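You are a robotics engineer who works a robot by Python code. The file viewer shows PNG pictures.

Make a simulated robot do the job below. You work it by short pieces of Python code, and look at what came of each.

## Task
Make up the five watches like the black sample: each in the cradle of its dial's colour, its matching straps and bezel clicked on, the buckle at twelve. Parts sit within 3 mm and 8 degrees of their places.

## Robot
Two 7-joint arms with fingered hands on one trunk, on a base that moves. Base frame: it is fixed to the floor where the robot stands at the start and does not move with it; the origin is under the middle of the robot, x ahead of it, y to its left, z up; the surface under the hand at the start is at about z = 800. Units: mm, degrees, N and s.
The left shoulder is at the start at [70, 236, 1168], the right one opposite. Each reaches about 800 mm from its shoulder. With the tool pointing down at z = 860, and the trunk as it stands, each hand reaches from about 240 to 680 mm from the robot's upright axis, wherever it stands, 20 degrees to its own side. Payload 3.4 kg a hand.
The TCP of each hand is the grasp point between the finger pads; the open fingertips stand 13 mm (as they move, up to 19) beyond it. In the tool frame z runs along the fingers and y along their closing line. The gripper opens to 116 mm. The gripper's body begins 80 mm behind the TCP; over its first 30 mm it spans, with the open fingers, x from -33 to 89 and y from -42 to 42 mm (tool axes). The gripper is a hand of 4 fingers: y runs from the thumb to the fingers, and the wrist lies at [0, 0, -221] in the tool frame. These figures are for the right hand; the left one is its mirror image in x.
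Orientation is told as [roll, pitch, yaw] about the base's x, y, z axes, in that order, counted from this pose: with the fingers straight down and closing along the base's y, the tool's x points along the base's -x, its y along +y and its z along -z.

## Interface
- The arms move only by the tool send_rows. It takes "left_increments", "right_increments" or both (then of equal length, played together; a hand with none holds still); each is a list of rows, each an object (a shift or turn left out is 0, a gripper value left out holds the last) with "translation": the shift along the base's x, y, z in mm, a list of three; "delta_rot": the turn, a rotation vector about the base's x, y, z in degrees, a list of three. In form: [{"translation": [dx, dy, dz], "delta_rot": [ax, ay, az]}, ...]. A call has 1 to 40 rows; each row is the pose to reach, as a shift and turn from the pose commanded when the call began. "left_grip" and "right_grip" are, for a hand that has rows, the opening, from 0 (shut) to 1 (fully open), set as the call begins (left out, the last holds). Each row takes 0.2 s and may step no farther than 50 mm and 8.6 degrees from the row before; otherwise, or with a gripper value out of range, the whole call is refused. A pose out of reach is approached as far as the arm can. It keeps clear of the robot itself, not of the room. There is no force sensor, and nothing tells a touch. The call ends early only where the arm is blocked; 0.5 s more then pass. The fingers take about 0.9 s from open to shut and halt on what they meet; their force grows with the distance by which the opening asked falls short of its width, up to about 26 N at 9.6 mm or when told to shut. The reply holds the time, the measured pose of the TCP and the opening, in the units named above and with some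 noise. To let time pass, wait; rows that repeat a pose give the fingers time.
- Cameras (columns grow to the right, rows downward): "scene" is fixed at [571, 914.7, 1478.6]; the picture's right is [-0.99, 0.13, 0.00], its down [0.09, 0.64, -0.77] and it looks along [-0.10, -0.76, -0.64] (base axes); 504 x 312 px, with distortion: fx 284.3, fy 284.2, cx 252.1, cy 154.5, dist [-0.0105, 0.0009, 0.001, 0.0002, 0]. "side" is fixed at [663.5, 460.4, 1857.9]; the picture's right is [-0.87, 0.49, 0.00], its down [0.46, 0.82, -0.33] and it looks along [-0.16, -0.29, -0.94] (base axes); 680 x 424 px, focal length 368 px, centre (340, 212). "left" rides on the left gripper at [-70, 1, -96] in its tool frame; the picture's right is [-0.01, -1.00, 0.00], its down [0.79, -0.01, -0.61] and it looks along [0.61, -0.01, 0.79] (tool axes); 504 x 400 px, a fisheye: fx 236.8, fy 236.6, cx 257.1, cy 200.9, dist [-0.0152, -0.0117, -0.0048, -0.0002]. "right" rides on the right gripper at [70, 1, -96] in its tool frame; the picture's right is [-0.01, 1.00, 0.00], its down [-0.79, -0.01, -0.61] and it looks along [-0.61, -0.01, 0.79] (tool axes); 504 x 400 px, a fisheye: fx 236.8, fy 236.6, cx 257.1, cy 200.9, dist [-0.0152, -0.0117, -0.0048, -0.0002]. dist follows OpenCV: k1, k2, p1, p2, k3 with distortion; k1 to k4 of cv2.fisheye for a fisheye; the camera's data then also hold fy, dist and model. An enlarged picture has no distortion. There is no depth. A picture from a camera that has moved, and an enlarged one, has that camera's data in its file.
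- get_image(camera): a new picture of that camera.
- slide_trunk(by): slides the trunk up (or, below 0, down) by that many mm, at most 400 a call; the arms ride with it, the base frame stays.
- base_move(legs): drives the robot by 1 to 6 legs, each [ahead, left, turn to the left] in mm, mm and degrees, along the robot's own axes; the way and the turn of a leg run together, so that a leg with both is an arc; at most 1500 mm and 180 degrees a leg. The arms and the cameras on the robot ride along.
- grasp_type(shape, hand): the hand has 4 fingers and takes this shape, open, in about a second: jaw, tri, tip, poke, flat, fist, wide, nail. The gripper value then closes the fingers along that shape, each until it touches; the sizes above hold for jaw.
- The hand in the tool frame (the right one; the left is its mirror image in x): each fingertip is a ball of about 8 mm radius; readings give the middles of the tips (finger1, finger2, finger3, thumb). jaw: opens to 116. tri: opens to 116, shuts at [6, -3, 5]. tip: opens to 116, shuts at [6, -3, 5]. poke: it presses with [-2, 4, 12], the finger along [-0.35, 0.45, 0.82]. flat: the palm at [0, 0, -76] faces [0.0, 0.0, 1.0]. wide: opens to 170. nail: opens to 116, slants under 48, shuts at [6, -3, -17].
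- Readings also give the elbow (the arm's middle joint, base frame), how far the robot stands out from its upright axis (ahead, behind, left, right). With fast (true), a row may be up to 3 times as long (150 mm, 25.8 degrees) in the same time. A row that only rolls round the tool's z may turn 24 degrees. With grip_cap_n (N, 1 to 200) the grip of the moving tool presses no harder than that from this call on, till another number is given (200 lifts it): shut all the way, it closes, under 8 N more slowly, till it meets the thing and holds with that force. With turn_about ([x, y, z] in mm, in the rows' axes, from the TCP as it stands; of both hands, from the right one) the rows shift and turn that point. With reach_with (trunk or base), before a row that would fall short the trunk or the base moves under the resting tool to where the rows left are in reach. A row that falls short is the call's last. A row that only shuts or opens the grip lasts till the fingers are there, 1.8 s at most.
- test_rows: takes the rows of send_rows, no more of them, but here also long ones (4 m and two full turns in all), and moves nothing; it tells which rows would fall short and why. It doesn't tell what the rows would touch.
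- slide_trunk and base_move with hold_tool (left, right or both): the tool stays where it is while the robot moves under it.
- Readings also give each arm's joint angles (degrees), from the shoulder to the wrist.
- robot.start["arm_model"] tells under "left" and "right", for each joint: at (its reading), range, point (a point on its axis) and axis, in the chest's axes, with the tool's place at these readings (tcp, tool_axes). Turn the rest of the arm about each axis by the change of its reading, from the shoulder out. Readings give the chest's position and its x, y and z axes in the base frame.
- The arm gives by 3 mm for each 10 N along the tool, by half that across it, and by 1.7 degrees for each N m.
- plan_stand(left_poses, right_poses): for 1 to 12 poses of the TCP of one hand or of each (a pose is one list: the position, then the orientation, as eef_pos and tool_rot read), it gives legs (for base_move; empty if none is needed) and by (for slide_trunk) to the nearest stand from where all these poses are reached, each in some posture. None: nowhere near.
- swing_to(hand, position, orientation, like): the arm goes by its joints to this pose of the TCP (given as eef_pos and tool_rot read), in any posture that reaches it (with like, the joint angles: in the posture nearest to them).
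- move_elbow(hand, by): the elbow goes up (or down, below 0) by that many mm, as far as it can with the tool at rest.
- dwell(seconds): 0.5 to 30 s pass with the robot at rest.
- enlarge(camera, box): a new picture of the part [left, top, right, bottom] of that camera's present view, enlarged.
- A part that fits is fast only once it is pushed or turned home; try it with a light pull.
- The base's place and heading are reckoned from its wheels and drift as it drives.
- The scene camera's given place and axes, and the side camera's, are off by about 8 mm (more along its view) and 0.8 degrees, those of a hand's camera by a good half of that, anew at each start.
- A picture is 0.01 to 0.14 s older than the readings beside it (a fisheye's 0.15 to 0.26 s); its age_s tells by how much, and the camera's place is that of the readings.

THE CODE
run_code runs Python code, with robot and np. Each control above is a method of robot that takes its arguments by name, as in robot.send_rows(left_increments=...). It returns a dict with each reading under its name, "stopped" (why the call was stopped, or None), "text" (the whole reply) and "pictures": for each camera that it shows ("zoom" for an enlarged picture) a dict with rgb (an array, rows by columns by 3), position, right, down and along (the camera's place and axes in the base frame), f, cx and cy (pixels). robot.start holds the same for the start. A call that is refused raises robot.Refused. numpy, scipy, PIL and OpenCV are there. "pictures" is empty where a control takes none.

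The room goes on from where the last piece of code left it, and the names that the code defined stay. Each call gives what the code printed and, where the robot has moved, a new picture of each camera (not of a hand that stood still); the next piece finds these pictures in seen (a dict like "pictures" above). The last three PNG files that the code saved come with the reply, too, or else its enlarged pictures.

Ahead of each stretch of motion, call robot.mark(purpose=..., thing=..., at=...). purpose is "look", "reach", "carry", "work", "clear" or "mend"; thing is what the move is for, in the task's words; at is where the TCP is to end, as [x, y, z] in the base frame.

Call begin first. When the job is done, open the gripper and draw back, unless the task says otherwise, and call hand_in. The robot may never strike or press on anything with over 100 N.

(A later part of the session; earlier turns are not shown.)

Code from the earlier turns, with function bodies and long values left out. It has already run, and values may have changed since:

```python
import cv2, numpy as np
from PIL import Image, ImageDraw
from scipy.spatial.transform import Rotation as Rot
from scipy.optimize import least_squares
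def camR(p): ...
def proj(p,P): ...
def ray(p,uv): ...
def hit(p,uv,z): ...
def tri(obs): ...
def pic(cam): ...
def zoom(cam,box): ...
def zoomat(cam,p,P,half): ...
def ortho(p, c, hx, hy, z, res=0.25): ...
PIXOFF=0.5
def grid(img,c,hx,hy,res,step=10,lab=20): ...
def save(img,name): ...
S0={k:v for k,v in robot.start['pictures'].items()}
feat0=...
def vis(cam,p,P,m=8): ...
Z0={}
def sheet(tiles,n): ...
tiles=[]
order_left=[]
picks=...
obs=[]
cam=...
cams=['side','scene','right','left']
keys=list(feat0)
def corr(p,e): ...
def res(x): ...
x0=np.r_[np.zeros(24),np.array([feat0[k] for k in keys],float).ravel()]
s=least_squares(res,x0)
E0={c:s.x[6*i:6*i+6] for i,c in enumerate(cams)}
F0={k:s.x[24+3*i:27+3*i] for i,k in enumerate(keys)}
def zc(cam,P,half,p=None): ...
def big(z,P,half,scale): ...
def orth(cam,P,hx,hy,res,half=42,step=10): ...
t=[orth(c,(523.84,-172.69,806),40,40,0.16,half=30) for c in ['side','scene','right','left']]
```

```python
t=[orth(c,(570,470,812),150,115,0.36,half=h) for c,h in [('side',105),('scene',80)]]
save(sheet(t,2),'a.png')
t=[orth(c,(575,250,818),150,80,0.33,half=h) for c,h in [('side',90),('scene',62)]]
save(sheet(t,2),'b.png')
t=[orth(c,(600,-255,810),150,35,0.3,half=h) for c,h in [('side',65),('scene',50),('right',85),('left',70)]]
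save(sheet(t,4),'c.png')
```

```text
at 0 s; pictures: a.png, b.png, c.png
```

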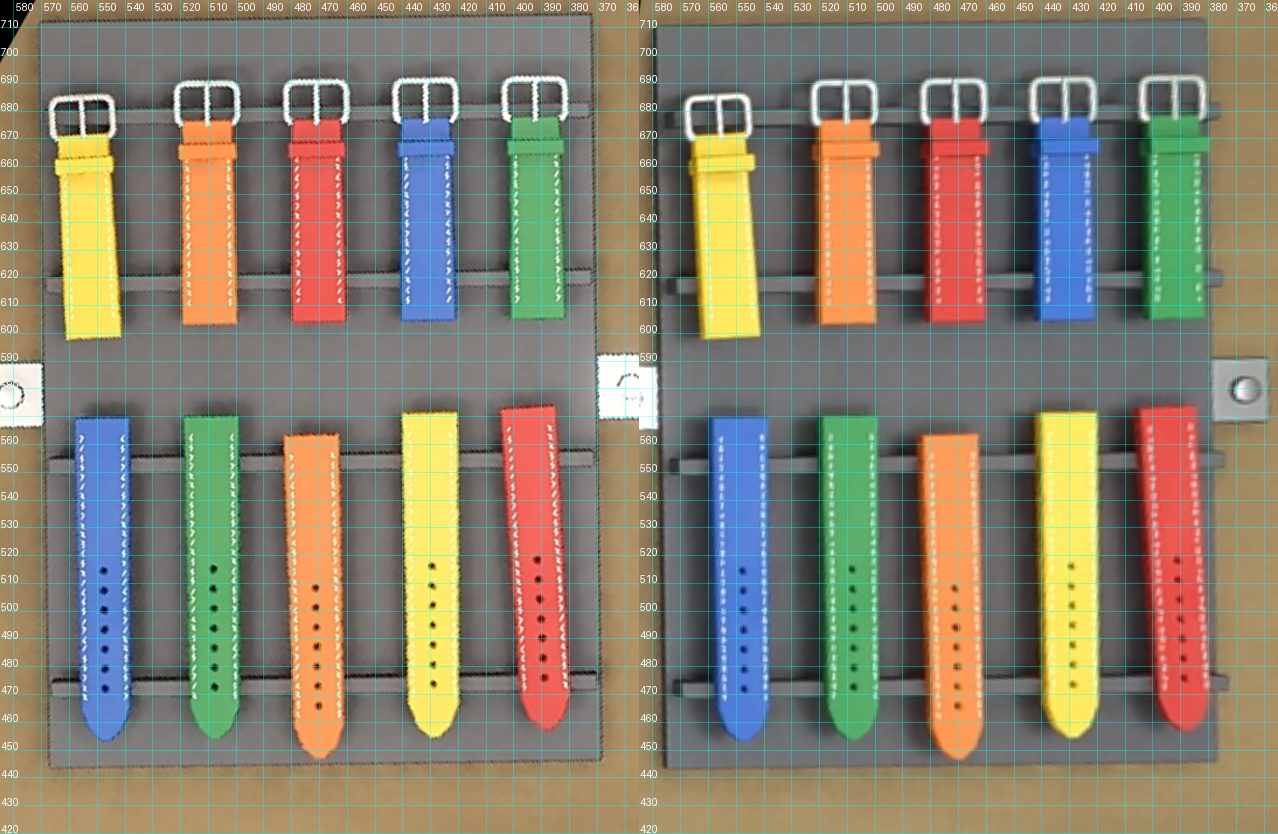

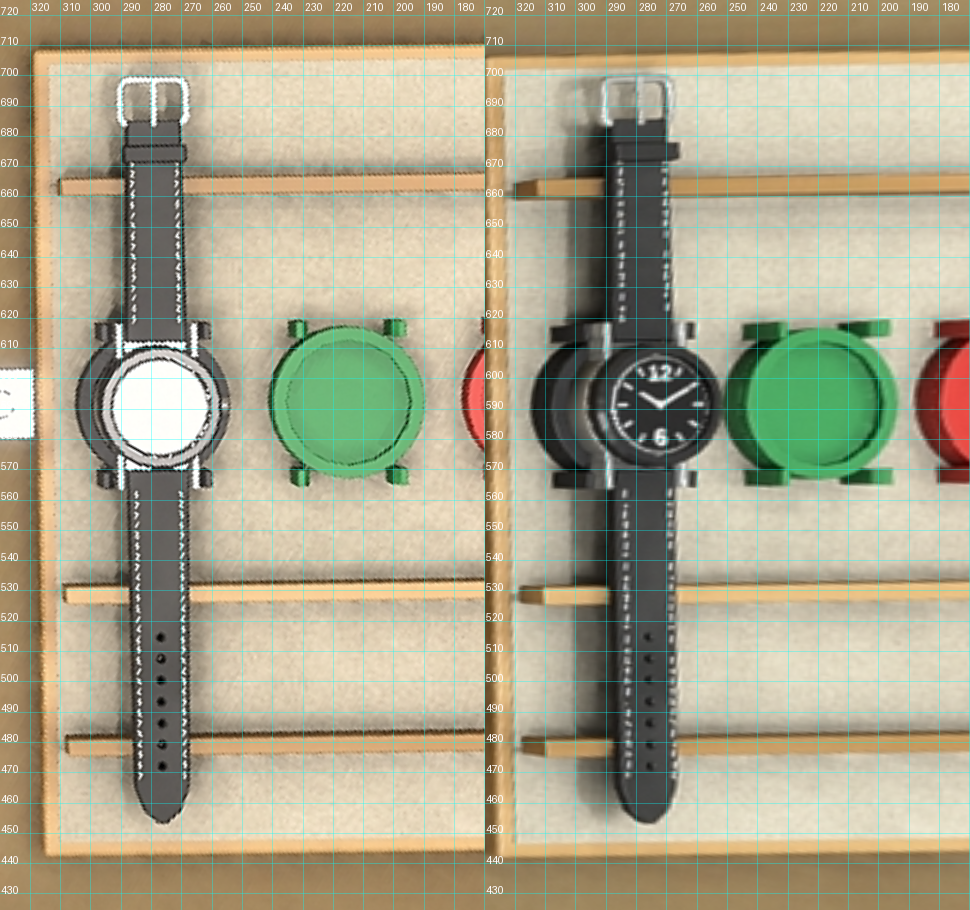

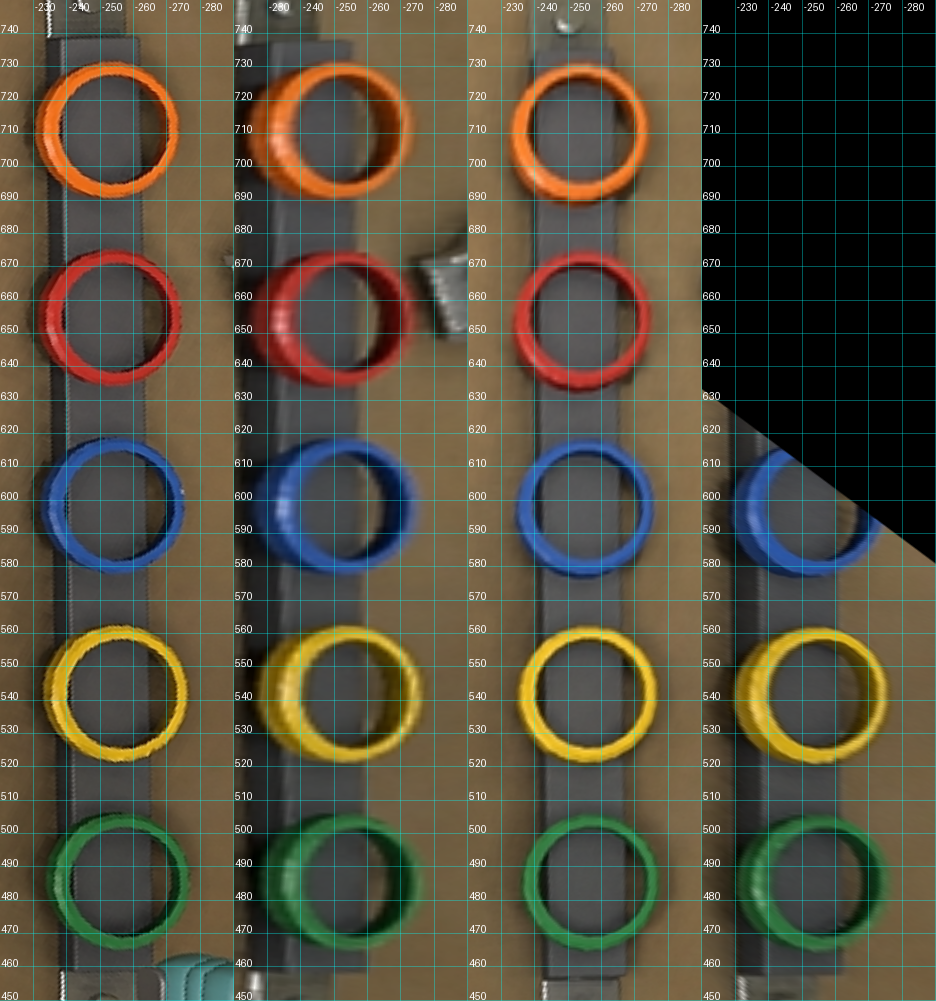

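```python
C0={c:corr(S0[c],E0[c]) for c in cams}
r=robot.enlarge(camera='scene',box=[240,30,504,200])
r=robot.enlarge(camera='scene',box=[230,170,400,312])
print(hit(C0['left'],np.array([(310,100),(265,140),(357,140)]),150))
print(hit(C0['scene'],np.array([(310,287),(110,312),(252,86),(158,91)]),797.5))
Rp=[[780,-139,812,0,0,15],[780,-139,860,0,0,15],[669,-324,812,0,0,-43],[445,-156,812,0,0,14],[445,-156,880,0,0,14],[592,214,826,0,0,27],[592,214,880,0,0,27],[596,-44,826,0,0,27],[711,-253,815,0,0,27],[485,-257,815,0,0,27]]
Lp=[[645,555,815,0,0,180],[530,548,815,0,0,180],[530,392,815,0,0,180],[660,-44,822,0,0,180],[530,-44,822,0,0,180],[660,214,822,0,0,180],[530,214,822,0,0,180]]
print(robot.plan_stand(right_poses=Rp)['text'])
print(robot.plan_stand(left_poses=Lp)['text'])
print(robot.plan_stand(left_poses=Lp,right_poses=Rp)['text'])
Lp0=[p[:5]+[0] for p in Lp]
print(robot.plan_stand(left_poses=Lp0,right_poses=Rp)['text'])
```

```text
[[ 229.51   16.07  150.  ]
 [  17.58  217.3   150.  ]
 [  44.08 -256.27  150.  ]]
[[ 389.09  624.63  797.5 ]
 [ 844.29  620.61  797.5 ]
 [ 394.95 -382.1   797.5 ]
 [ 854.9  -388.48  797.5 ]]
legs: [[375.0, 150.0, 0.0]]
by: 200.0
legs: [[150.0, 75.0, 0.0], [0.0, 0.0, -30.0]]
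by: 0.0
legs: None
by: None
legs: None
by: None
at 0 s; pictures: scene, side, 076_zoom.png, 077_zoom.png
```

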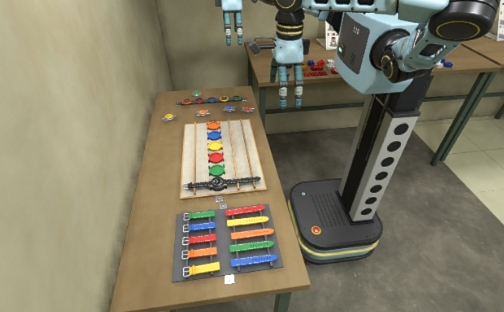

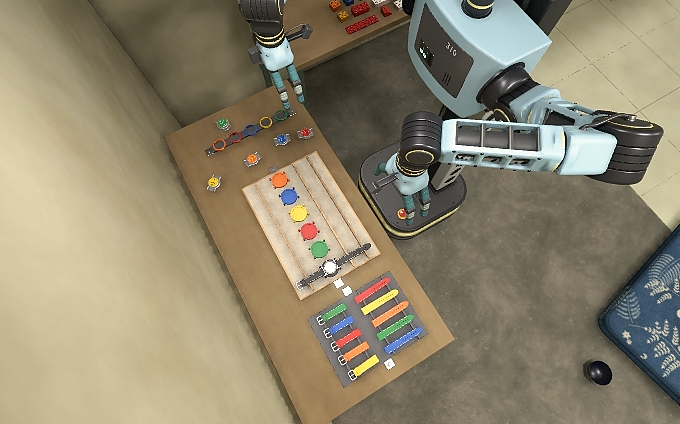

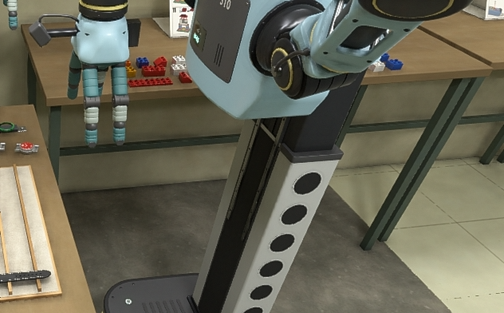

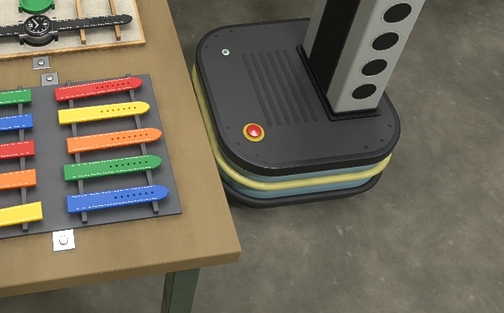

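```python
AM=robot.start['arm_model']
R00=np.diag([-1.,1,-1])
def rpy2R(rpy): return Rot.from_euler('xyz',rpy,degrees=True).as_matrix()@R00
def R2rpy(R): return Rot.from_matrix(R@R00).as_euler('xyz',degrees=True)
def rodr(a,t):
    K=np.array([[0,-a[2],a[1]],[a[2],0,-a[0]],[-a[1],a[0],0]]); return np.eye(3)+np.sin(t)*K+(1-np.cos(t))*K@K
def fk(h,q):
    m=AM[h]; R=np.eye(3); t=np.zeros(3); ax=[];pt=[]
    for i in range(7):
        a=np.array(m['axis'][i]);a=a/np.linalg.norm(a);p=np.array(m['point'][i])
        ax.append(R@a);pt.append(R@p+t)
        Ri=rodr(a,np.radians(q[i]-m['at'][i])); t=t+R@(p-Ri@p); R=R@Ri
    return R@np.array(m['tcp'])+t, R@np.array(m['tool_axes']).T, np.array(ax),np.array(pt)
def ik(h,P,Rt,q0,margin=2):
    lo,hi=np.array(AM[h]['range']).T; lo=lo+margin;hi=hi-margin; q=np.clip(np.array(q0,float),lo,hi)
    for it in range(60):
        p,R,ax,pt=fk(h,q); e=np.r_[P-p,200*Rot.from_matrix(Rt@R.T).as_rotvec()]
        if np.linalg.norm(e)<0.5: break
        J=np.vstack([np.cross(ax,p-pt).T,200*ax.T]); W=np.ones(7)
        for _ in range(3):
            dq=W*((J*W).T@np.linalg.solve((J*W)@(J*W).T+100*np.eye(6),e))
            bad=((q<=lo+1e-6)&(dq<0))|((q>=hi-1e-6)&(dq>0))
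            if not bad.any(): break
            W[bad]=0
        dq=np.degrees(dq); dq*=min(1,15/np.abs(dq).max()); q=np.clip(q+dq,lo,hi)
    return q,np.linalg.norm(e),pt
for h in('left','right'):
    pt=np.array(AM[h]['point']); print(h,np.linalg.norm(pt[3]-pt[1]),np.linalg.norm(pt[5]-pt[3]))
def chk(h,poses,bx,by,dz,hd=0,verbose=False):
    ch=np.array([3+bx,0.7+by,1168.5+dz]); Rz=Rot.from_euler('z',hd,degrees=True).as_matrix(); out=[]
    for p in poses:
        q,e,pt=ik(h,Rz.T@(np.array(p[:3])-ch),Rz.T@rpy2R(p[3:]),AM[h]['at']); out.append(e)
        if verbose: print(p,q.round(0),round(e,1),(Rz@pt[3]+ch).round(0))
    return np.array(out)
for dz in(0,-60,-120):
  for bx,by in[(160,0),(200,0),(200,40),(240,40)]:
    print(dz,bx,by,chk('right',Rp,bx,by,dz).round(0),chk('left',Lp,bx,by,dz).round(0),chk('left',Lp0,bx,by,dz).round(0))
```

```text
left 275.04016070385063 304.84970067231495
right 275.0607569247201 304.8601646657038
0 160 0 [ 0.  0.  0.  0.  3. 45. 40.  0.  0.  0.] [ 20.   0.   0. 163. 133.  26.   0.] [ 20.   0.   0. 163. 133.  26.   0.]
0 200 0 [ 0.  0.  0.  6. 27. 36. 32.  0.  0.  0.] [  0.   0.   0. 151. 131.   8.   0.] [  0.   0.   0. 151. 129.   8.   0.]
0 200 40 [ 0.  0.  0. 14. 35.  0.  0.  0.  0.  0.] [  0.   0.   0. 178. 159.  25.   7.] [  0.   0.   0. 178. 158.  25.   0.]
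0 240 40 [ 0.  0.  0. 36. 60.  0.  0.  0.  0. 12.] [  0.   0.   0. 169. 159.  11.  20.] [  0.   0.   0. 169. 156.  11.   0.]
-60 160 0 [ 0.  0.  0.  1.  9. 36. 31.  0.  0.  0.] [  0.   0.   0. 140. 109.   0.   0.] [  0.   0.   0. 140. 109.   0.   0.]
-60 200 0 [ 0.  0.  0. 25. 34. 29. 26.  0.  0. 11.] [  0.   0.   0. 127. 107.   0.   0.] [  0.   0.   0. 127. 105.   0.   0.]
-60 200 40 [ 0.  0.  0. 34. 43.  0.  0.  0.  0.  6.] [  0.   0.   0. 154. 135.   0.   0.] [  0.   0.   0. 155. 133.   0.   0.]
-60 240 40 [ 0.  0.  0. 58. 69.  0.  0.  0.  0. 31.] [  0.   0.   0. 145. 136.   0.   7.] [  0.   0.   0. 146. 132.   0.   4.]
-120 160 0 [ 0.  0.  0.  9.  6. 33. 38.  0.  0.  0.] [  0.   0.   0. 122.  92.   0.   0.] [  0.   0.   0. 122.  92.   0.   0.]
-120 200 0 [ 0.  0.  0. 34. 30. 25. 30.  0.  0. 18.] [  0.   0.   0. 110.  91.   0.   0.] [  0.   0.   0. 110.  88.   0.   0.]
-120 200 40 [ 0.  0.  0. 43. 39.  0.  0.  0.  0. 13.] [  0.   0.   0. 137. 119.   0.   0.] [  0.   0.   0. 137. 116.   0.   0.]
-120 240 40 [ 0.  0.  0. 68. 65.  0.  0.  0.  0. 39.] [  0.   0.   0. 128. 120.   0.  10.] [  0.   0.   0. 128. 115.   0.  10.]
at 0 s; pictures: none, as the robot has not moved
```

```python
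rng=np.random.default_rng(0)
def ikall(h,P,Rt,n=25,margin=4):
    lo,hi=np.array(AM[h]['range']).T; sols=[];best=1e9
    for i in range(n):
        q,e,pt=ik(h,P,Rt,rng.uniform(lo,hi),margin); best=min(best,e)
        if e<1: sols.append((q,pt[3]))
    return sols,best
for y in (-100,-50,0,60,150,300,450):
  for x in (330,450):
    s,b=ikall('left',np.array([x,y,822-1168.5]),rpy2R([0,0,180]),n=16)
    print(x,y,round(b,1),[ (q.round(0).astype(int).tolist(),int(e[2])) for q,e in sorted(s,key=lambda a:a[0][0])[::max(1,len(s)//2)]][:3])
```

```text
code13:26: RuntimeWarning: divide by zero encountered in scalar divide
  dq=np.degrees(dq); dq*=min(1,15/np.abs(dq).max()); q=np.clip(q+dq,lo,hi)
330 -100 0.1 [([105, -13, -124, 92, 107, -53, 5], 50)]
450 -100 0.0 [([42, -19, -46, 62, 19, -104, -39], -172), ([45, -17, -50, 62, -155, 103, 143], -167), ([81, -8, -103, 62, 87, -76, -19], -48)]
330 -50 0.0 [([39, 5, -68, 102, -139, 109, 168], -204), ([106, -4, -126, 102, 101, -51, 7], 59), ([109, -7, -128, 102, 105, -48, 6], 72)]
450 -50 0.1 [([40, -9, -47, 75, 24, -108, -39], -192), ([66, 4, -83, 75, -114, 89, 160], -105)]
330 0 0.0 [([35, 14, -64, 111, -139, 111, 165], -213), ([39, 15, -67, 111, -136, 109, 167], -203), ([107, 6, -128, 111, 95, -51, 8], 63)]
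450 0 0.0 [([35, -2, -43, 84, -156, 111, 137], -209), ([68, 14, -86, 84, 70, -87, -20], -96)]
330 60 0.0 [([32, 25, -60, 120, 43, -110, -19], -209), ([96, 26, -120, 120, 81, -64, 5], 12)]
450 60 0.0 [([45, 19, -58, 93, 48, -103, -33], -175), ([51, 21, -64, 93, -126, 99, 150], -156), ([102, 16, -128, 93, -78, 56, 159], 39)]
330 150 0.0 [([17, 37, -41, 128, -138, 111, 147], -213), ([66, 53, -92, 128, 66, -83, -13], -74)]
450 150 0.0 [([30, 23, -36, 101, -143, 111, 130], -212), ([113, 24, -143, 101, 108, -46, -30], 79)]
330 300 0.0 [([-49, 112, 17, 130, 79, -55, -35], 52), ([-2, 69, -18, 130, -118, 89, 133], -104), ([115, 78, -143, 130, 75, -65, -37], 10)]
450 300 0.0 [([-62, 133, 29, 102, 105, -48, -51], 71), ([-61, 135, 26, 102, 107, -47, -51], 77), ([113, 52, -143, 102, -82, 54, 131], 49)]
330 450 0.0 [([-61, 78, 42, 114, 76, -74, -73], -36), ([34, -18, 63, 114, 138, 111, 16], -212)]
450 450 0.0 [([-62, 116, 28, 88, 106, -55, -78], 40), ([58, 74, -73, 88, -98, 76, 103], -46), ([112, 2, 141, 88, 55, 44, 27], 80)]
at 0 s; pictures: none, as the robot has not moved
```

```python
import warnings; warnings.filterwarnings('ignore')
seeds={'left':[[70,10,-85,85,-110,89,-20],[95,10,-115,85,-90,65,-20],[40,70,-60,100,-100,80,-40]],'right':[[70,10,-85,85,70,-89,-20],[95,10,-115,85,90,-65,-20],[40,70,-60,100,80,-80,-40]]}
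def chk(h,poses,bx,by,dz,hd=0,verbose=False,margin=5):
    ch=np.array([3+bx,0.7+by,1168.5+dz]); Rz=Rot.from_euler('z',hd,degrees=True).as_matrix(); out=[]
    for p in poses:
        b=None
        for sd in seeds[h]:
            q,e,pt=ik(h,Rz.T@(np.array(p[:3])-ch),Rz.T@rpy2R(p[3:]),sd,margin)
            if b is None or e<b[1]: b=(q,e,pt)
            if e<1: break
        out.append(b[1])
        if verbose: print(p,b[0].round(0),round(b[1],1),(Rz@b[2][3]+ch).round(0))
    return np.array(out)
for dz in(0,-80):
  for bx,by in[(160,0),(160,40),(160,70),(190,40),(190,70)]:
    print(dz,bx,by,chk('right',Rp,bx,by,dz).round(0),chk('left',Lp0,bx,by,dz).round(0))
chk('right',Rp,170,50,0,verbose=True);chk('left',Lp0,170,50,0,verbose=True)
```

```text
0 160 0 [ 0.  0.  0.  0. 12. 51. 44.  0.  0.  0.] [0. 0. 0. 0. 0. 0. 0.]
0 160 40 [ 0.  0.  0.  0. 19. 21. 16.  0.  0.  0.] [0. 0. 0. 0. 0. 0. 0.]
0 160 70 [ 0.  0.  0.  2. 22.  0.  0.  0.  0.  0.] [0. 0. 0. 3. 0. 0. 0.]
0 190 40 [ 0.  0.  0. 18. 38.  7.  4.  0.  0.  0.] [0. 0. 0. 0. 0. 0. 0.]
0 190 70 [ 0.  0.  0. 20. 41.  0.  0.  0.  0.  0.] [0. 0. 0. 0. 0. 0. 0.]
-80 160 0 [ 0.  0.  0. 14. 18. 49. 47.  0.  0.  0.] [0. 0. 0. 0. 0. 0. 0.]
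-80 160 40 [ 0.  0.  0. 21. 26. 15. 13.  0.  0.  0.] [0. 0. 0. 0. 0. 0. 0.]
-80 160 70 [ 0.  0.  0. 24. 28.  0.  0.  0.  0.  0.] [0. 0. 0. 0. 0. 0. 0.]
-80 190 40 [ 0.  0.  0. 41. 45.  3.  3.  0.  0. 12.] [0. 0. 0. 0. 0. 0. 0.]
-80 190 70 [ 0.  0.  0. 43. 48.  0.  0.  0.  0.  6.] [0. 0. 0. 0. 0. 0. 0.]
[780, -139, 812, 0, 0, 15] [ 73.  17. -82.  42.  77. -80. -80.] 0.0 [ 499. -240. 1093.]
[780, -139, 860, 0, 0, 15] [ 77.  21. -81.  49.  78. -85. -77.] 0.2 [ 500. -256. 1112.]
[669, -324, 812, 0, 0, -43] [ 63.  60. -77.  83.  78. -78. -25.] 0.0 [ 385. -410. 1102.]
[445, -156, 812, 0, 0, 14] [ 32.  66. -64. 139.  56. -88. -36.] 7.1 [ 320. -427. 1062.]
[445, -156, 880, 0, 0, 14] [  33.   61.  -49.  139.   70. -103.  -37.] 26.8 [ 339. -415. 1053.]
[592, 214, 826, 0, 0, 27] [ 71. -18. -90.  55.  72. -83. -44.] 5.2 [ 477.  -74. 1086.]
[592, 214, 880, 0, 0, 27] [ 79. -18. -90.  57.  79. -87. -42.] 1.8 [ 487.  -74. 1121.]
[596, -44, 826, 0, 0, 27] [ 69.  35. -88. 104.  71. -85. -47.] 0.0 [ 466. -317. 1083.]
[711, -253, 815, 0, 0, 27] [ 70.  47. -83.  75.  79. -79. -89.] 0.1 [ 436. -367. 1101.]
[485, -257, 815, 0, 0, 27] [ 62.  86. -91. 132.  69. -71. -67.] 0.0 [ 282. -457. 1146.]
[645, 555, 815, 0, 0, 0] [ 65.  69. -81.  71. -94.  74. -89.] 0.0 [ 353.  532. 1122.]
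[530, 548, 815, 0, 0, 0] [ 61.  93. -86. 101. -93.  65. -81.] 0.4 [ 253.  561. 1164.]
[530, 392, 815, 0, 0, 0] [  61.   83.  -86.  121. -106.   71.  -50.] 0.5 [ 294.  554. 1142.]
[660, -44, 822, 0, 0, 0] [  71.  -11.  -85.   49. -110.   84.  -29.] 0.0 [ 489.  205. 1084.]
[530, -44, 822, 0, 0, 0] [  66.    0.  -89.   87. -114.   90.   -3.] 0.0 [ 490.  258. 1057.]
[660, 214, 822, 0, 0, 0] [  68.   39.  -83.   92. -107.   83.  -37.] 0.5 [ 455.  436. 1086.]
[530, 214, 822, 0, 0, 0] [  63.   54.  -87.  124. -113.   84.  -19.] 0.3 [ 407.  489. 1088.]
at 0 s; pictures: none, as the robot has not moved
```

```python
ST={}   # last readings
CMD={h:[np.array(robot.start[h+'_eef_pos'],float),rpy2R(robot.start[h+'_tool_rot'])] for h in('left','right')}
CMD['left'][1]=rpy2R([0,0,0]);CMD['right'][1]=rpy2R([0,0,0])
def upd(r):
    for k,v in r.items():
        if k not in('pictures','text'): ST[k]=v
    return r
upd(robot.start)
def rep(h): 
    print(h,'pos',ST[h+'_eef_pos'],'rot',ST[h+'_tool_rot'],'w',ST[h+'_width'],'| cmd',CMD[h][0].round(1),R2rpy(CMD[h][1]).round(1),'| stop',ST.get('stopped'),'t',ST['t'])
def path_rows(h,wps,step=35,rstep=7,ease=True):
    # wps: list of (pos, rpy or None); smooth path through way-points, as rows from the commanded pose
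    P0,R0=CMD[h]; Ps=[P0];Rs=[Rot.from_matrix(R0)]
    for p,o in wps:
        Ps.append(np.array(p,float)); Rs.append(Rs[-1] if o is None else Rot.from_matrix(rpy2R(o)))
    from scipy.spatial.transform import Slerp
    d=[max(np.linalg.norm(Ps[i+1]-Ps[i])/step,np.degrees((Rs[i+1]*Rs[i].inv()).magnitude())/rstep,1e-3) for i in range(len(wps))]
    s=np.r_[0,np.cumsum(d)]; L=s[-1]
    n=int(np.ceil(L))+(1 if ease and L>1.5 else 0)
    w=np.ones(n)
    if ease and n>=3: w[0]=0.6;w[-1]=0.4
    ts=np.clip(np.cumsum(w)/w.sum()*L,0,L); sl=Slerp(s,Rot.concatenate(Rs)); rows=[]
    for t in ts:
        p=np.array([np.interp(t,s,[q[k] for q in Ps]) for k in range(3)])
        rows.append({'translation':(p-P0).round(3).tolist(),'delta_rot':(sl(t)*Rs[0].inv()).as_rotvec(degrees=True).round(3).tolist()})
    return rows,Ps[-1],Rs[-1].as_matrix()
def send(h,rows,Pn,Rn,grip=None,cap=None,quiet=False):
    kw={h+'_increments':rows}
    if grip is not None: kw[h+'_grip']=float(np.clip(grip/116,0,1))
    if cap is not None: kw['grip_cap_n']=cap
    r=upd(robot.send_rows(**kw)); CMD[h]=[np.array(Pn,float),Rn]
    if r['stopped'] or 'short' in r['text']: print(r['text'])
    if not quiet: rep(h)
    return r
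def move(h,wps,grip=None,cap=None,quiet=False,**k):
    rows,Pn,Rn=path_rows(h,wps,**k); return send(h,rows,Pn,Rn,grip,cap,quiet)
def test(h,wps,**k):
    rows,Pn,Rn=path_rows(h,wps,**k); print(robot.test_rows(**{h+'_increments':rows})['text'])
robot.mark(purpose='reach',thing='red watch case',at=[445,-156,811])
r=upd(robot.grasp_type(shape='tip',hand='right')); print(r['right_fingertips'],r['right_width'])
test('right',[((445,-156,930),(0,0,-13))])
r=move('right',[((445,-156,930),(0,0,-13))],grip=58)
print(r['text'])
```

```text
[[18.2, 66.2, 4.6], [-19.1, 65.3, 4.7], [-18.5, -66.1, 5.4], [19.2, -66.6, 4.7]] 115.9
every row is in reach
right fingertips at the last pose, as now bent (base frame): [[440.0, -89.0, 926.0], [477.0, -98.0, 926.0], [447.0, -226.0, 926.0], [410.0, -218.0, 926.0]]
right pos [443.7, -156.8, 931.6] rot [-0.1, -0.1, -12.8] w 57.3 | cmd [ 445. -156.  930.] [  0.   0. -13.] | stop None t 3.7
t: 3.7
left_eef_pos: [398.3, 258.9, 1119.3]
left_tool_rot: [0.0, 0.1, 0.0]
left_width: 115.8
left_shape: jaw
left_fingertips: [[-19.1, 66.0, 5.2], [18.7, 65.9, 4.3], [18.4, -65.7, 5.1], [-19.0, -65.6, 4.9]]
left_joint angles: [-14.6, 132.1, 31.9, 112.7, -48.3, 84.4, -52.0]
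left_elbow: [141.0, 428.8, 1352.1]
right_eef_pos: [443.7, -156.8, 931.6]
right_tool_rot: [-0.1, -0.1, -12.8]
right_width: 57.3
right_shape: tip
right_fingertips: [[19.5, 36.3, 5.2], [-18.9, 37.0, 5.0], [-18.7, -35.6, 4.9], [19.1, -37.4, 4.3]]
right_joint angles: [89.0, 46.8, -91.6, 110.1, 88.2, -88.0, -13.8]
right_elbow: [277.6, -414.7, 1163.7]
right joints allow a turn about the tool's z of: [180.0, -150.0]
trunk travel left (down, up): [-675.0, 265.0]
robot x, y, heading: [-1.1, 2.2, 0.1]
stands out: [494.0, 263.0, 507.0, 478.0]
chest position: [2.7, 0.2, 1170.4]
chest axes: [[1.0, 0.0, -0.0024], [0.0, 1.0, -0.0003], [0.0024, 0.0003, 1.0]]
at 4 s; pictures: scene, right, side
```

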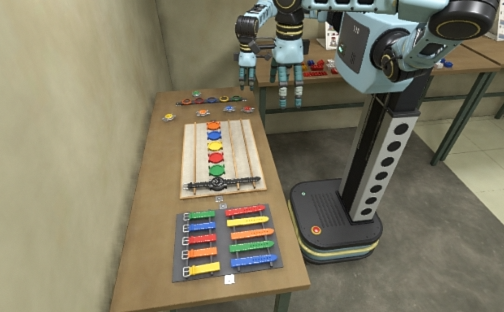

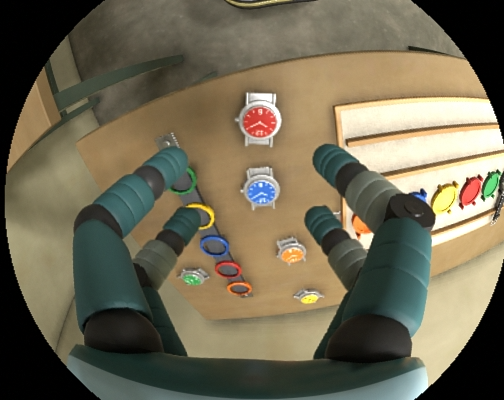

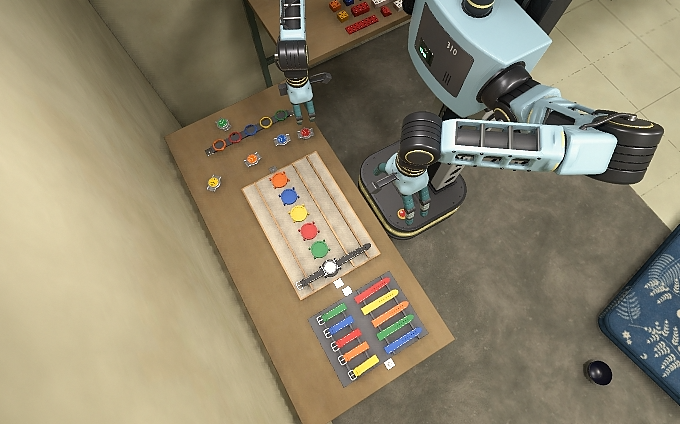

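```python
def toolpose(h,n=6):
    ps=[];rs=[];tips=[]
    for i in range(n):
        r=upd(robot.get_image(camera=h)); ps.append(r[h+'_eef_pos']);rs.append(r[h+'_tool_rot']);tips.append(r[h+'_fingertips'])
    return np.array(ps),np.array(rs),np.array(tips),r
r=robot.get_image(camera='right'); print(r.keys()); print(r['text'])
p=r['pictures']['right']; print({a:b for a,b in p.items() if a!='rgb'})
for i in range(4):
    r=robot.get_image(camera='right'); p=r['pictures']['right']; print(p['position'],p['along'],r.get('right_eef_pos'),r.get('right_tool_rot'),r.get('t'))
```

```text
dict_keys(['stopped', 'text', 'taken', 'pictures'])
taken
{'position': array([ 375.4, -141.4, 1027.4]), 'right': array([ 0.23,  0.97, -0.  ]), 'down': array([ 0.77, -0.18,  0.61]), 'along': array([ 0.59, -0.14, -0.79]), 'f': 236.8, 'cx': 257.1, 'cy': 200.9, 'fy': 236.6, 'dist': array([-0.02, -0.01, -0.  , -0.  ]), 'model': 'fisheye', 'age_s': 0.236}
[ 375.4 -141.4 1027.4] [ 0.59 -0.14 -0.79] None None None
[ 375.4 -141.4 1027.4] [ 0.59 -0.14 -0.79] None None None
[ 375.4 -141.4 1027.4] [ 0.59 -0.14 -0.79] None None None
[ 375.4 -141.4 1027.4] [ 0.59 -0.14 -0.79] None None None
at 4 s; pictures: none, as the robot has not moved
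```

```python
def tool(h): return np.array(ST[h+'_eef_pos'],float),rpy2R(ST[h+'_tool_rot'])
def tipsW(h,nominal=True):
    P,R=tool(h); t=np.array(ST[h+'_fingertips'],float); return P+t@R.T
def sphere_outline(p,C,rad=8,n=40):
    o=np.array(p['position']);d=C-o;L=np.linalg.norm(d);d/=L
    a=np.cross(d,[0.3,0.5,0.8]);a/=np.linalg.norm(a);b=np.cross(d,a);t=np.linspace(0,2*np.pi,n)
    return C-d*rad**2/L+rad*np.sqrt(1-rad**2/L**2)*(np.outer(np.cos(t),a)+np.outer(np.sin(t),b))
def draw(z,lines,scale=1,col=(255,0,255),dots=False):
    im=cv2.resize(z['rgb'],None,fx=scale,fy=scale,interpolation=cv2.INTER_CUBIC) if scale!=1 else z['rgb'].copy()
    for L in lines:
        uv=(proj(z,np.array(L))*scale-0.5)
        if dots:
            for q in uv: cv2.circle(im,tuple((q*16).astype(int)),12,col,-1,cv2.LINE_AA,4)
        else: cv2.polylines(im,[(uv*16).astype(np.int32)],False,col,1,cv2.LINE_AA,4)
    return im
p1=pic('right'); tiles=[];TZ=[]
for T in tipsW('right'):
    z=zoomat('right',p1,T,42); TZ.append((z,T))
    tiles.append(draw(z,[sphere_outline(z,T)],dots=True))
save(sheet(tiles,2),'a.png')
tiles=[];Z1={}
for k in['red','blue','orange','green','yellow','boltA','boltC']:
    z=zoomat('right',p1,F0[k],42);Z1[k]=z;P=F0[k]
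    tiles.append(grid(ortho(z,P,30,30,P[2],0.2),P,30,30,0.2,lab=10))
save(sheet(tiles,4),'b.png')
```

```text
at 4 s; pictures: a.png, b.png
```

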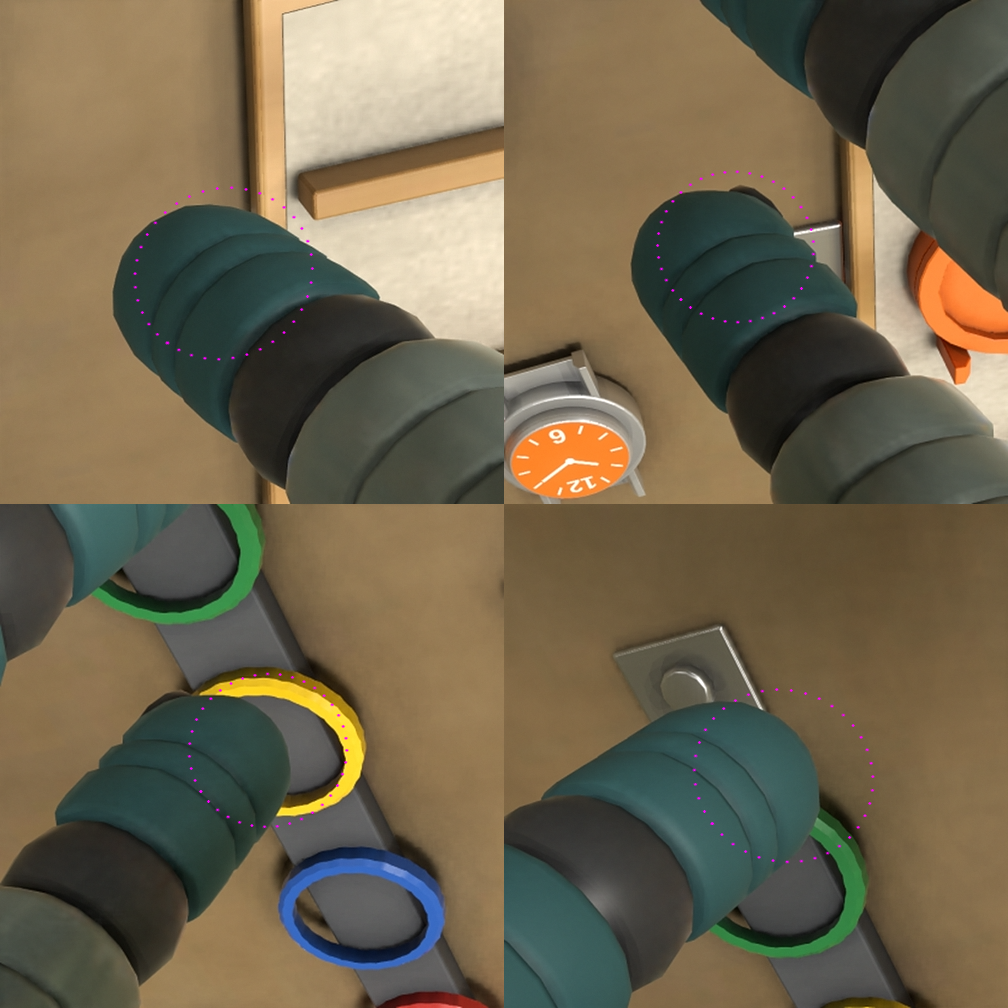

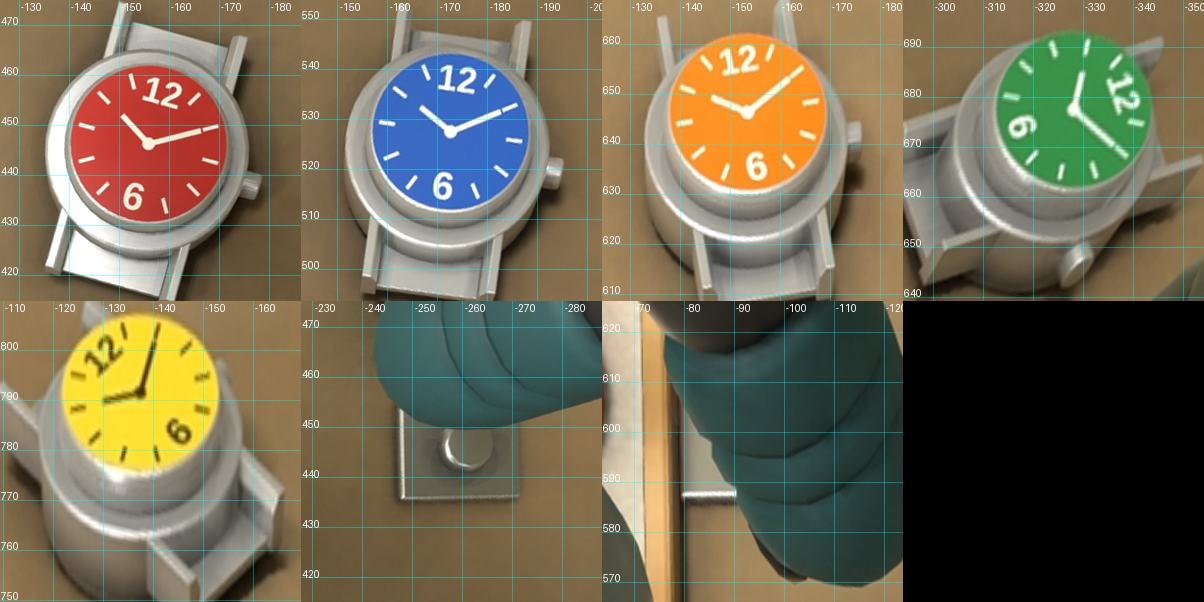

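```python
def tipsN(h,a=0,b=0):
    P,R=tool(h); y=ST[h+'_width']/2+8+a; s=1 if h=='right' else -1
    t=np.array([[19*s,y,5+b],[-19*s,y,5+b],[-19*s,-y,5+b],[19*s,-y,5+b]]); return P+t@R.T
tiles=[];FZ={}
for h in('right','left'):
  for cam in('side','scene'):
    P=tool(h)[0]; z=zoomat(cam,C0[cam],P,50 if cam=='side' else 42); FZ[h,cam]=z; zz=corr(z,E0[cam])
    im=draw(zz,[sphere_outline(zz,T,n=24) for T in tipsN(h)],scale=2,dots=True)
    u,v=proj(zz,P)*2; l=int(np.clip(u-310,0,im.shape[1]-620));t=int(np.clip(v-310,0,im.shape[0]-620)); print(h,cam,l,t,[proj(zz,T).round(1)*2-[l,t] for T in tipsN(h)])
    tiles.append(im[t:t+620,l:l+620])
save(sheet(tiles,2),'a.png')
```

```text
right side 372 114 [array([437.8, 438.4]), array([271.4, 480.6]), array([189.6, 210.4]), array([353., 170.])]
right scene 199 2 [array([356. , 378.6]), array([243.2, 373. ]), array([268. , 272.6]), array([375.8, 277.6])]
left side 374 110 [array([427.2, 712.6]), array([627.2, 601.4]), array([190. , -46.8]), array([-4.2, 54.6])]
left scene 187 2 [array([285.8, 496.8]), array([470., 484.]), array([328.6, 187.2]), array([166.8, 196.8])]
at 4 s; pictures: a.png
```

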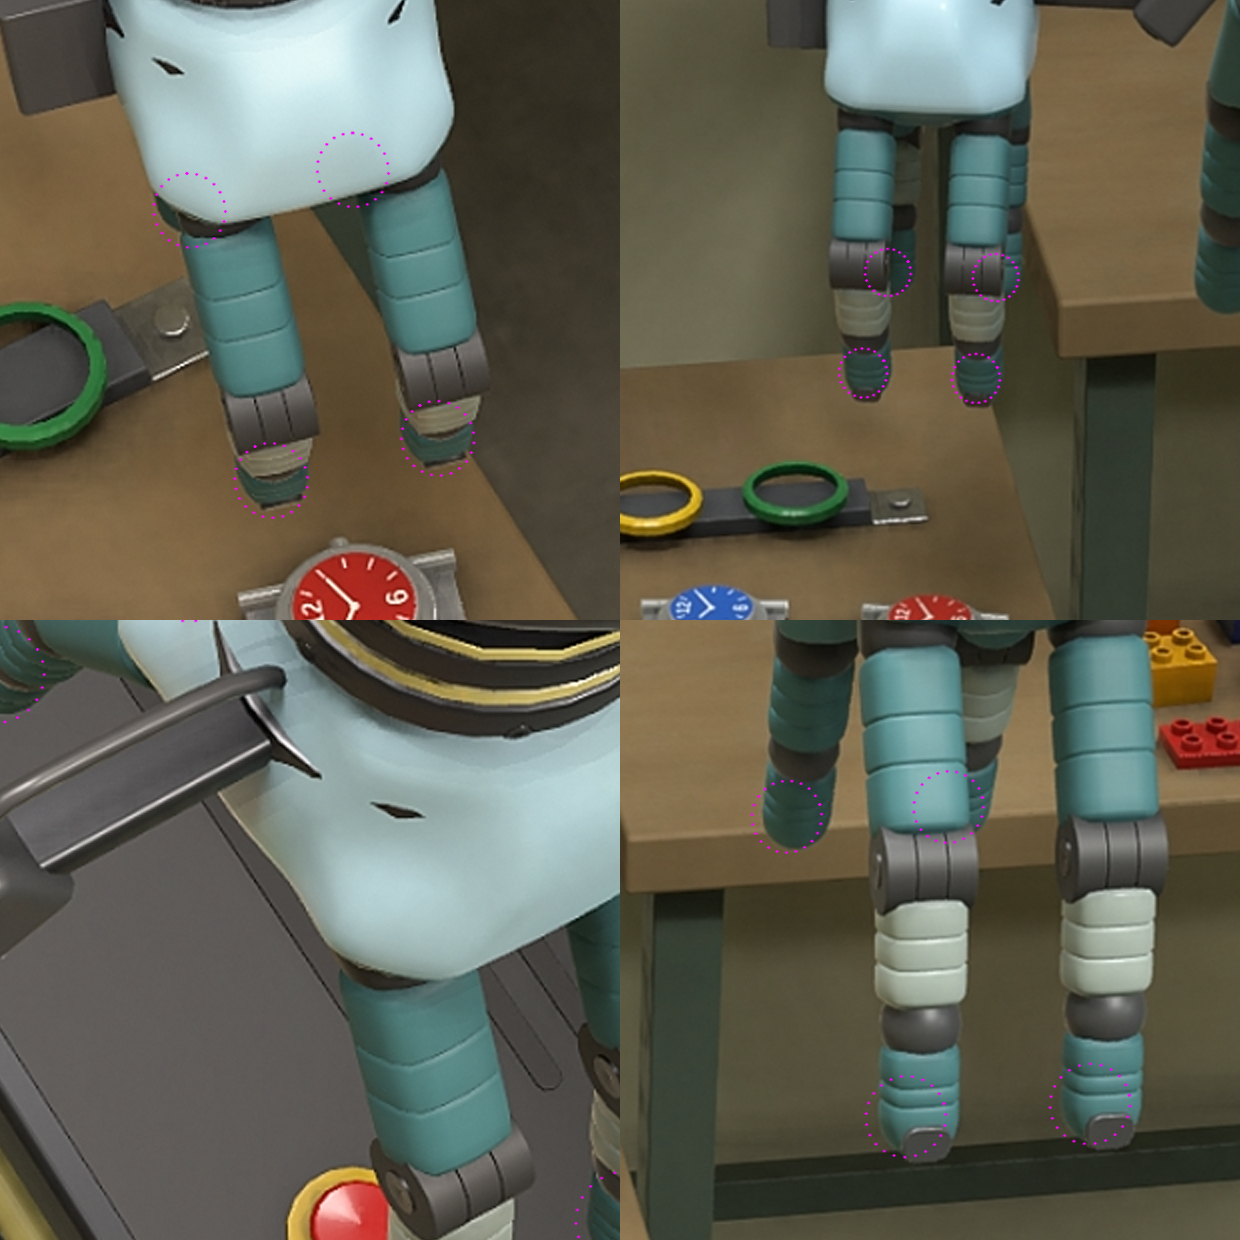

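```python
def camdir(p,X):
    c=camR(p)@(np.array(X,float)-p['position']); return c/np.linalg.norm(c)
def meta(p): return {k:v for k,v in p.items() if k!='rgb'}
# observations: (cam, view id, pose, feature, dir in camera, sigma)
OBS=[(cam,cam+'0',meta(S0[cam]),k,d,0.4) for cam,k,d in obs]
for k,(u,v) in dict(red=(148,143),blue=(450,131),orange=(748,112),green=(1074,109),yellow=(140,392),boltA=(467,447)).items():
    P=F0[k];X=[P[0]+30-(v%301)*0.2,P[1]+30-(u%301)*0.2,P[2]]; OBS.append(('right','r1',meta(p1),k,camdir(p1,X),0.25))
TIPO=[] # (cam, pose, tool P, tool R, nominal tip, dir, sigma)
def tipnom(h,i):
    y=ST[h+'_width']/2+8; s=1 if h=='right' else -1
    return np.array([[19*s,y,5],[-19*s,y,5],[-19*s,-y,5],[19*s,-y,5]][i],float)
for i,uv in enumerate([(196,288),(202,264),(217,263),(234,280)]):
    z=TZ[i][0]; TIPO.append(('right',meta(p1),*tool('right'),tipnom('right',i),camR(z)@ray(z,uv),0.5))
for h,cam,l,t,pp in[('right','side',372,114,{0:(440,434),1:(274,476)}),('right','scene',199,2,{0:(357,381),1:(246,377)}),('left','scene',187,2,{0:(299,496),1:(482,484),3:(175,197)})]:
    z=FZ[h,cam]
    for i,uv in pp.items(): TIPO.append((cam,meta(S0[cam]),*tool(h),tipnom(h,i),camR(z)@ray(z,(np.array(uv)+[l,t])/2),1.0))
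def BA(E,F,verbose=True):
    keys=list(F); views=sorted({o[1] for o in OBS if o[0] in('left','right')}); nk=len(keys)
    def unpack(x):
        return {c:x[6*i:6*i+6] for i,c in enumerate(cams)},{k:x[24+3*i:27+3*i] for i,k in enumerate(keys)},{v:x[24+3*nk+6*i:30+3*nk+6*i] for i,v in enumerate(views)},x[-2:]
    def res(x):
        E,X,V,ab=unpack(x); r=[]; C={}
        for cam,v,p,k,d,sg in OBS:
            if v not in C: C[v]=corr(p,E[cam]+(V[v] if v in V else 0))
            q=C[v]; r+=list(np.cross(X[k]-q['position'],camR(q).T@d)/sg)
        for cam,p,P,R,t,d,sg in TIPO:
            q=corr(p,E[cam]); T=P+R@(t+[0,np.sign(t[1])*ab[0],ab[1]]); r+=list(np.cross(T-q['position'],camR(q).T@d)/sg)
        for c in cams:
            s=(7,0.6) if c in('side','scene') else (3,0.35)
            r+=list(E[c][:3]/s[0])+list(E[c][3:]/s[1])
        for v in views: r+=list(V[v][:3]/0.3)+list(V[v][3:]/0.06)
        r+=list(ab/1.5)
        zb=[X[k][2] for k in keys[:6]]; r+=list((zb-np.mean(zb))/0.2)
        zb=[X[k][2] for k in keys[6:11]]; r+=list((zb-np.mean(zb))/0.2)
        return np.array(r)
    x0=np.r_[np.concatenate([E[c] for c in cams]),np.concatenate([F[k] for k in keys]),np.zeros(6*len(views)+2)]
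    s=least_squares(res,x0); E,X,V,ab=unpack(s.x); sd=unpack(np.sqrt(np.diag(np.linalg.inv(s.jac.T@s.jac))))
    if verbose:
        print('cost',s.cost,'ab',ab)
        for c in cams: print(c,E[c],sd[0][c])
        for k in keys: print(k,X[k],sd[1][k])
        print(V)
    return E,X
E1,F1=BA(E0,F0)
```

```text
cost 18.87758457444234 ab [-0.09 -0.02]
side [-1.52  1.17 -9.3   0.03 -0.19 -0.17] [2.83 3.08 2.8  0.15 0.14 0.11]
scene [ 0.41 -4.65 14.63  0.96 -0.07  0.18] [1.64 1.76 3.1  0.08 0.08 0.12]
right [ 4.45 -1.44  4.21  0.03  0.35 -0.11] [0.37 0.8  1.1  0.09 0.11 0.1 ]
left [-1.9   1.14 -3.76  0.15  0.08 -0.03] [1.93 1.34 1.55 0.19 0.13 0.15]
boltA [ 445.92 -253.62  804.57] [0.56 0.74 1.53]
boltB [ 750.52 -249.94  804.59] [0.92 1.01 1.53]
boltC [596.46 -90.63 804.68] [0.61 0.64 1.52]
boltD [591.39 327.92 804.54] [1.05 1.18 1.53]
boltE [581.1  357.04 804.63] [1.08 1.24 1.53]
boltF [578.51 581.44 804.56] [1.44 1.79 1.53]
green [ 668.67 -319.44  814.74] [0.78 0.95 1.46]
red [ 446.17 -152.26  814.76] [0.44 0.49 1.46]
blue [ 524.32 -168.77  814.72] [0.47 0.52 1.46]
orange [ 638.57 -150.97  814.71] [0.64 0.62 1.46]
yellow [ 778.51 -136.12  814.71] [0.95 0.84 1.47]
sample [592.35 278.82 828.31] [0.96 1.07 1.52]
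{'left0': array([-0.02,  0.01, -0.04,  0.  ,  0.  , -0.  ]), 'r1': array([ 0.09,  0.09,  0.12,  0.03, -0.03,  0.  ]), 'right0': array([-0.15, -0.01, -0.04, -0.02,  0.05, -0.01])}
at 4 s; pictures: none, as the robot has not moved
```

```python
E=dict(E1); F=dict(F1)
def orthoR(p,c,half,res,yaw=0):
    n=int(2*half/res)+1; a=half-np.arange(n)*res; A,B=np.meshgrid(a,a,indexing='ij'); t=np.radians(yaw)
    X=c[0]+A*np.cos(t)-B*np.sin(t);Y=c[1]+A*np.sin(t)+B*np.cos(t)
    uv=proj(p,np.stack([X,Y,np.full_like(X,c[2])],-1)).astype(np.float32)
    return cv2.remap(p['rgb'],uv[...,0]-PIXOFF,uv[...,1]-PIXOFF,cv2.INTER_LINEAR)
def cross(im,res,marks=(),col=(0,255,255)):
    im=im.copy();n=im.shape[0];c=(n-1)/2
    ov=im.copy()
    for m in marks:
        for s in(-1,1):
            u=int(round(c+s*m/res)); cv2.line(ov,(u,0),(u,n),col,1); cv2.line(ov,(0,u),(n,u),col,1)
    return cv2.addWeighted(im,0.5,ov,0.5,0)
zr=corr(Z1['red'],E['right']); P=F['red']
a=cross(orthoR(zr,P,32,0.1,-15.1),0.1,(0,15,16))
b=cross(orthoR(zr,P-[0,0,4.5],32,0.1,-15.1),0.1,(0,10.5,13.5,20,27.3))
save(np.hstack([a,b]),'a.png')
```

```text
at 4 s; pictures: a.png
```

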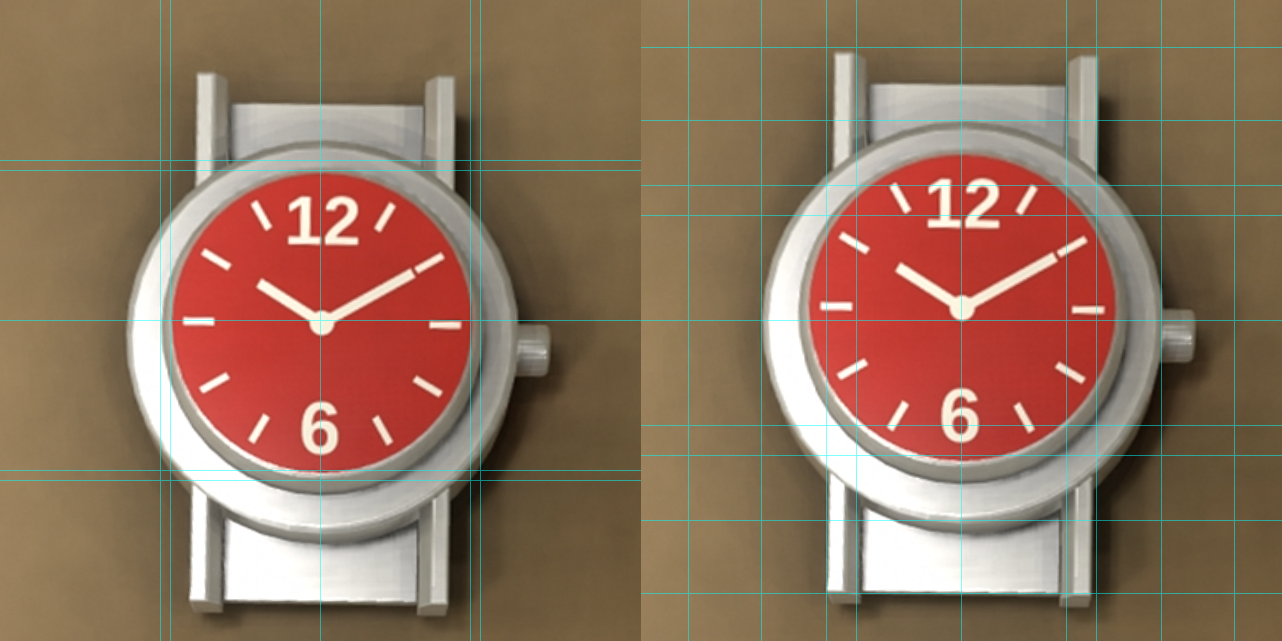

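```python
def dialmask(im,res,rad=14.3):
    n=im.shape[0];a=(np.arange(n)-(n-1)/2)*res;rr=np.hypot(*np.meshgrid(a,a))
    g=im.astype(np.float32); base=np.median(g[rr<11],axis=0)
    return np.linalg.norm(g-base,axis=-1),rr
def fit_dial(z,P,yaw,search=4,dyaw=0):
    # returns x,y,yaw,score of a dial at height P[2]
    res=0.15;P=np.array(P,float);best=None
    T=DT; 
    for stage,(sr,ys) in enumerate([(search,np.arange(-dyaw,dyaw+0.1,2.0)),(1.5,np.arange(-2,2.1,0.5)),(0.6,np.arange(-0.6,0.61,0.15))]):
        out=[]
        for dy in ys:
            k=int(round(sr/res)); half=(DTn+k)*res+1e-6
            im=orthoR(z,P,half,res,yaw+dy); m,rr=dialmask(im,res); m=cv2.GaussianBlur(m,(0,0),1.2)
            c=cv2.matchTemplate(m,T,cv2.TM_CCOEFF_NORMED,mask=DM); c[~np.isfinite(c)]=-1
            i,j=np.unravel_index(c.argmax(),c.shape); di=dj=0
            if 0<i<c.shape[0]-1 and 0<j<c.shape[1]-1:
                di=0.5*(c[i-1,j]-c[i+1,j])/(c[i-1,j]-2*c[i,j]+c[i+1,j]);dj=0.5*(c[i,j-1]-c[i,j+1])/(c[i,j-1]-2*c[i,j]+c[i,j+1])
            out.append((c[i,j],dy,(k-i-di)*res,(k-j-dj)*res))
        sc,dy,a,b=max(out); yaw+=dy;t=np.radians(yaw); P[:2]+=[a*np.cos(t)-b*np.sin(t),a*np.sin(t)+b*np.cos(t)]
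    return P,yaw,sc
# template from the red dial, centred on the coloured disc
im=orthoR(zr,F['red'],20,0.1,-15.9).astype(float); m=((im[...,0]-im[...,1])>50).astype(np.uint8)
cnt=max(cv2.findContours(m,cv2.RETR_EXTERNAL,cv2.CHAIN_APPROX_NONE)[0],key=len); el=cv2.fitEllipse(cnt); print(el)
t=np.radians(-15.9);a=(200-el[0][1])*0.1;b=(200-el[0][0])*0.1; Pc=F['red']+[a*np.cos(t)-b*np.sin(t),a*np.sin(t)+b*np.cos(t),0]
DTn=96; im=orthoR(zr,Pc,DTn*0.15+1e-6,0.15,-15.9); DT,rr=dialmask(im,0.15); DT=cv2.GaussianBlur(DT,(0,0),1.2); DM=(rr<14.2).astype(np.float32)
CY={'red':-15,'blue':-7,'orange':7,'yellow':42,'green':-70}
for k in CY:
    P,y,sc=fit_dial(corr(Z1[k],E['right']),F[k],CY[k],dyaw=6); CY[k]=y; print(k,P,round(y,2),round(sc,2))
    P,y,sc=fit_dial(corr(Z0['right',k],E['right']),F[k],CY[k],dyaw=6); print('   ',P,round(y,2),round(sc,2))
    P,y,sc=fit_dial(corr(Z0['side',k],E['side']),F[k],CY[k],dyaw=6); print('   ',P,round(y,2),round(sc,2))
r=move('right',[((446,-152.3,842),(0,0,-15.9))],grip=38,step=30)
print(r['right_fingertips'])
```

```text
((201.48439025878906, 202.10140991210938), (299.8957824707031, 300.55096435546875), 102.24549102783203)
red [ 445.93 -152.35  814.76] -15.85 1.0
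    [ 446.5  -151.82  814.76] -15.85 0.99
    [ 446.2  -152.47  814.76] -15.85 0.97
blue [ 523.96 -168.85  814.72] -7.85 0.99
    [ 524.49 -168.35  814.72] -7.85 0.99
    [ 524.23 -168.93  814.72] -7.85 0.97
orange [ 638.29 -151.06  814.71] 9.35 0.96
    [ 638.96 -150.51  814.71] 9.35 0.97
    [ 638.84 -150.95  814.71] 9.35 0.95
yellow [ 777.64 -136.27  814.71] 44.5 0.95
    [ 778.87 -135.47  814.71] 44.5 0.97
    [ 778.59 -135.99  814.71] 44.5 0.97
green [ 668.18 -319.59  814.74] -71.65 0.96
    [ 669.06 -318.87  814.74] -71.65 0.97
    [ 668.71 -319.34  814.74] -71.65 0.96
right pos [443.7, -154.4, 842.2] rot [0.0, 0.0, -16.0] w 36.7 | cmd [ 446.  -152.3  842. ] [  0.    0.  -15.9] | stop None t 5.0
[[19.3, 27.3, 4.6], [-18.5, 26.0, 3.9], [-19.4, -26.8, 4.8], [18.7, -26.9, 4.9]]
at 5 s; pictures: scene, right, side
```

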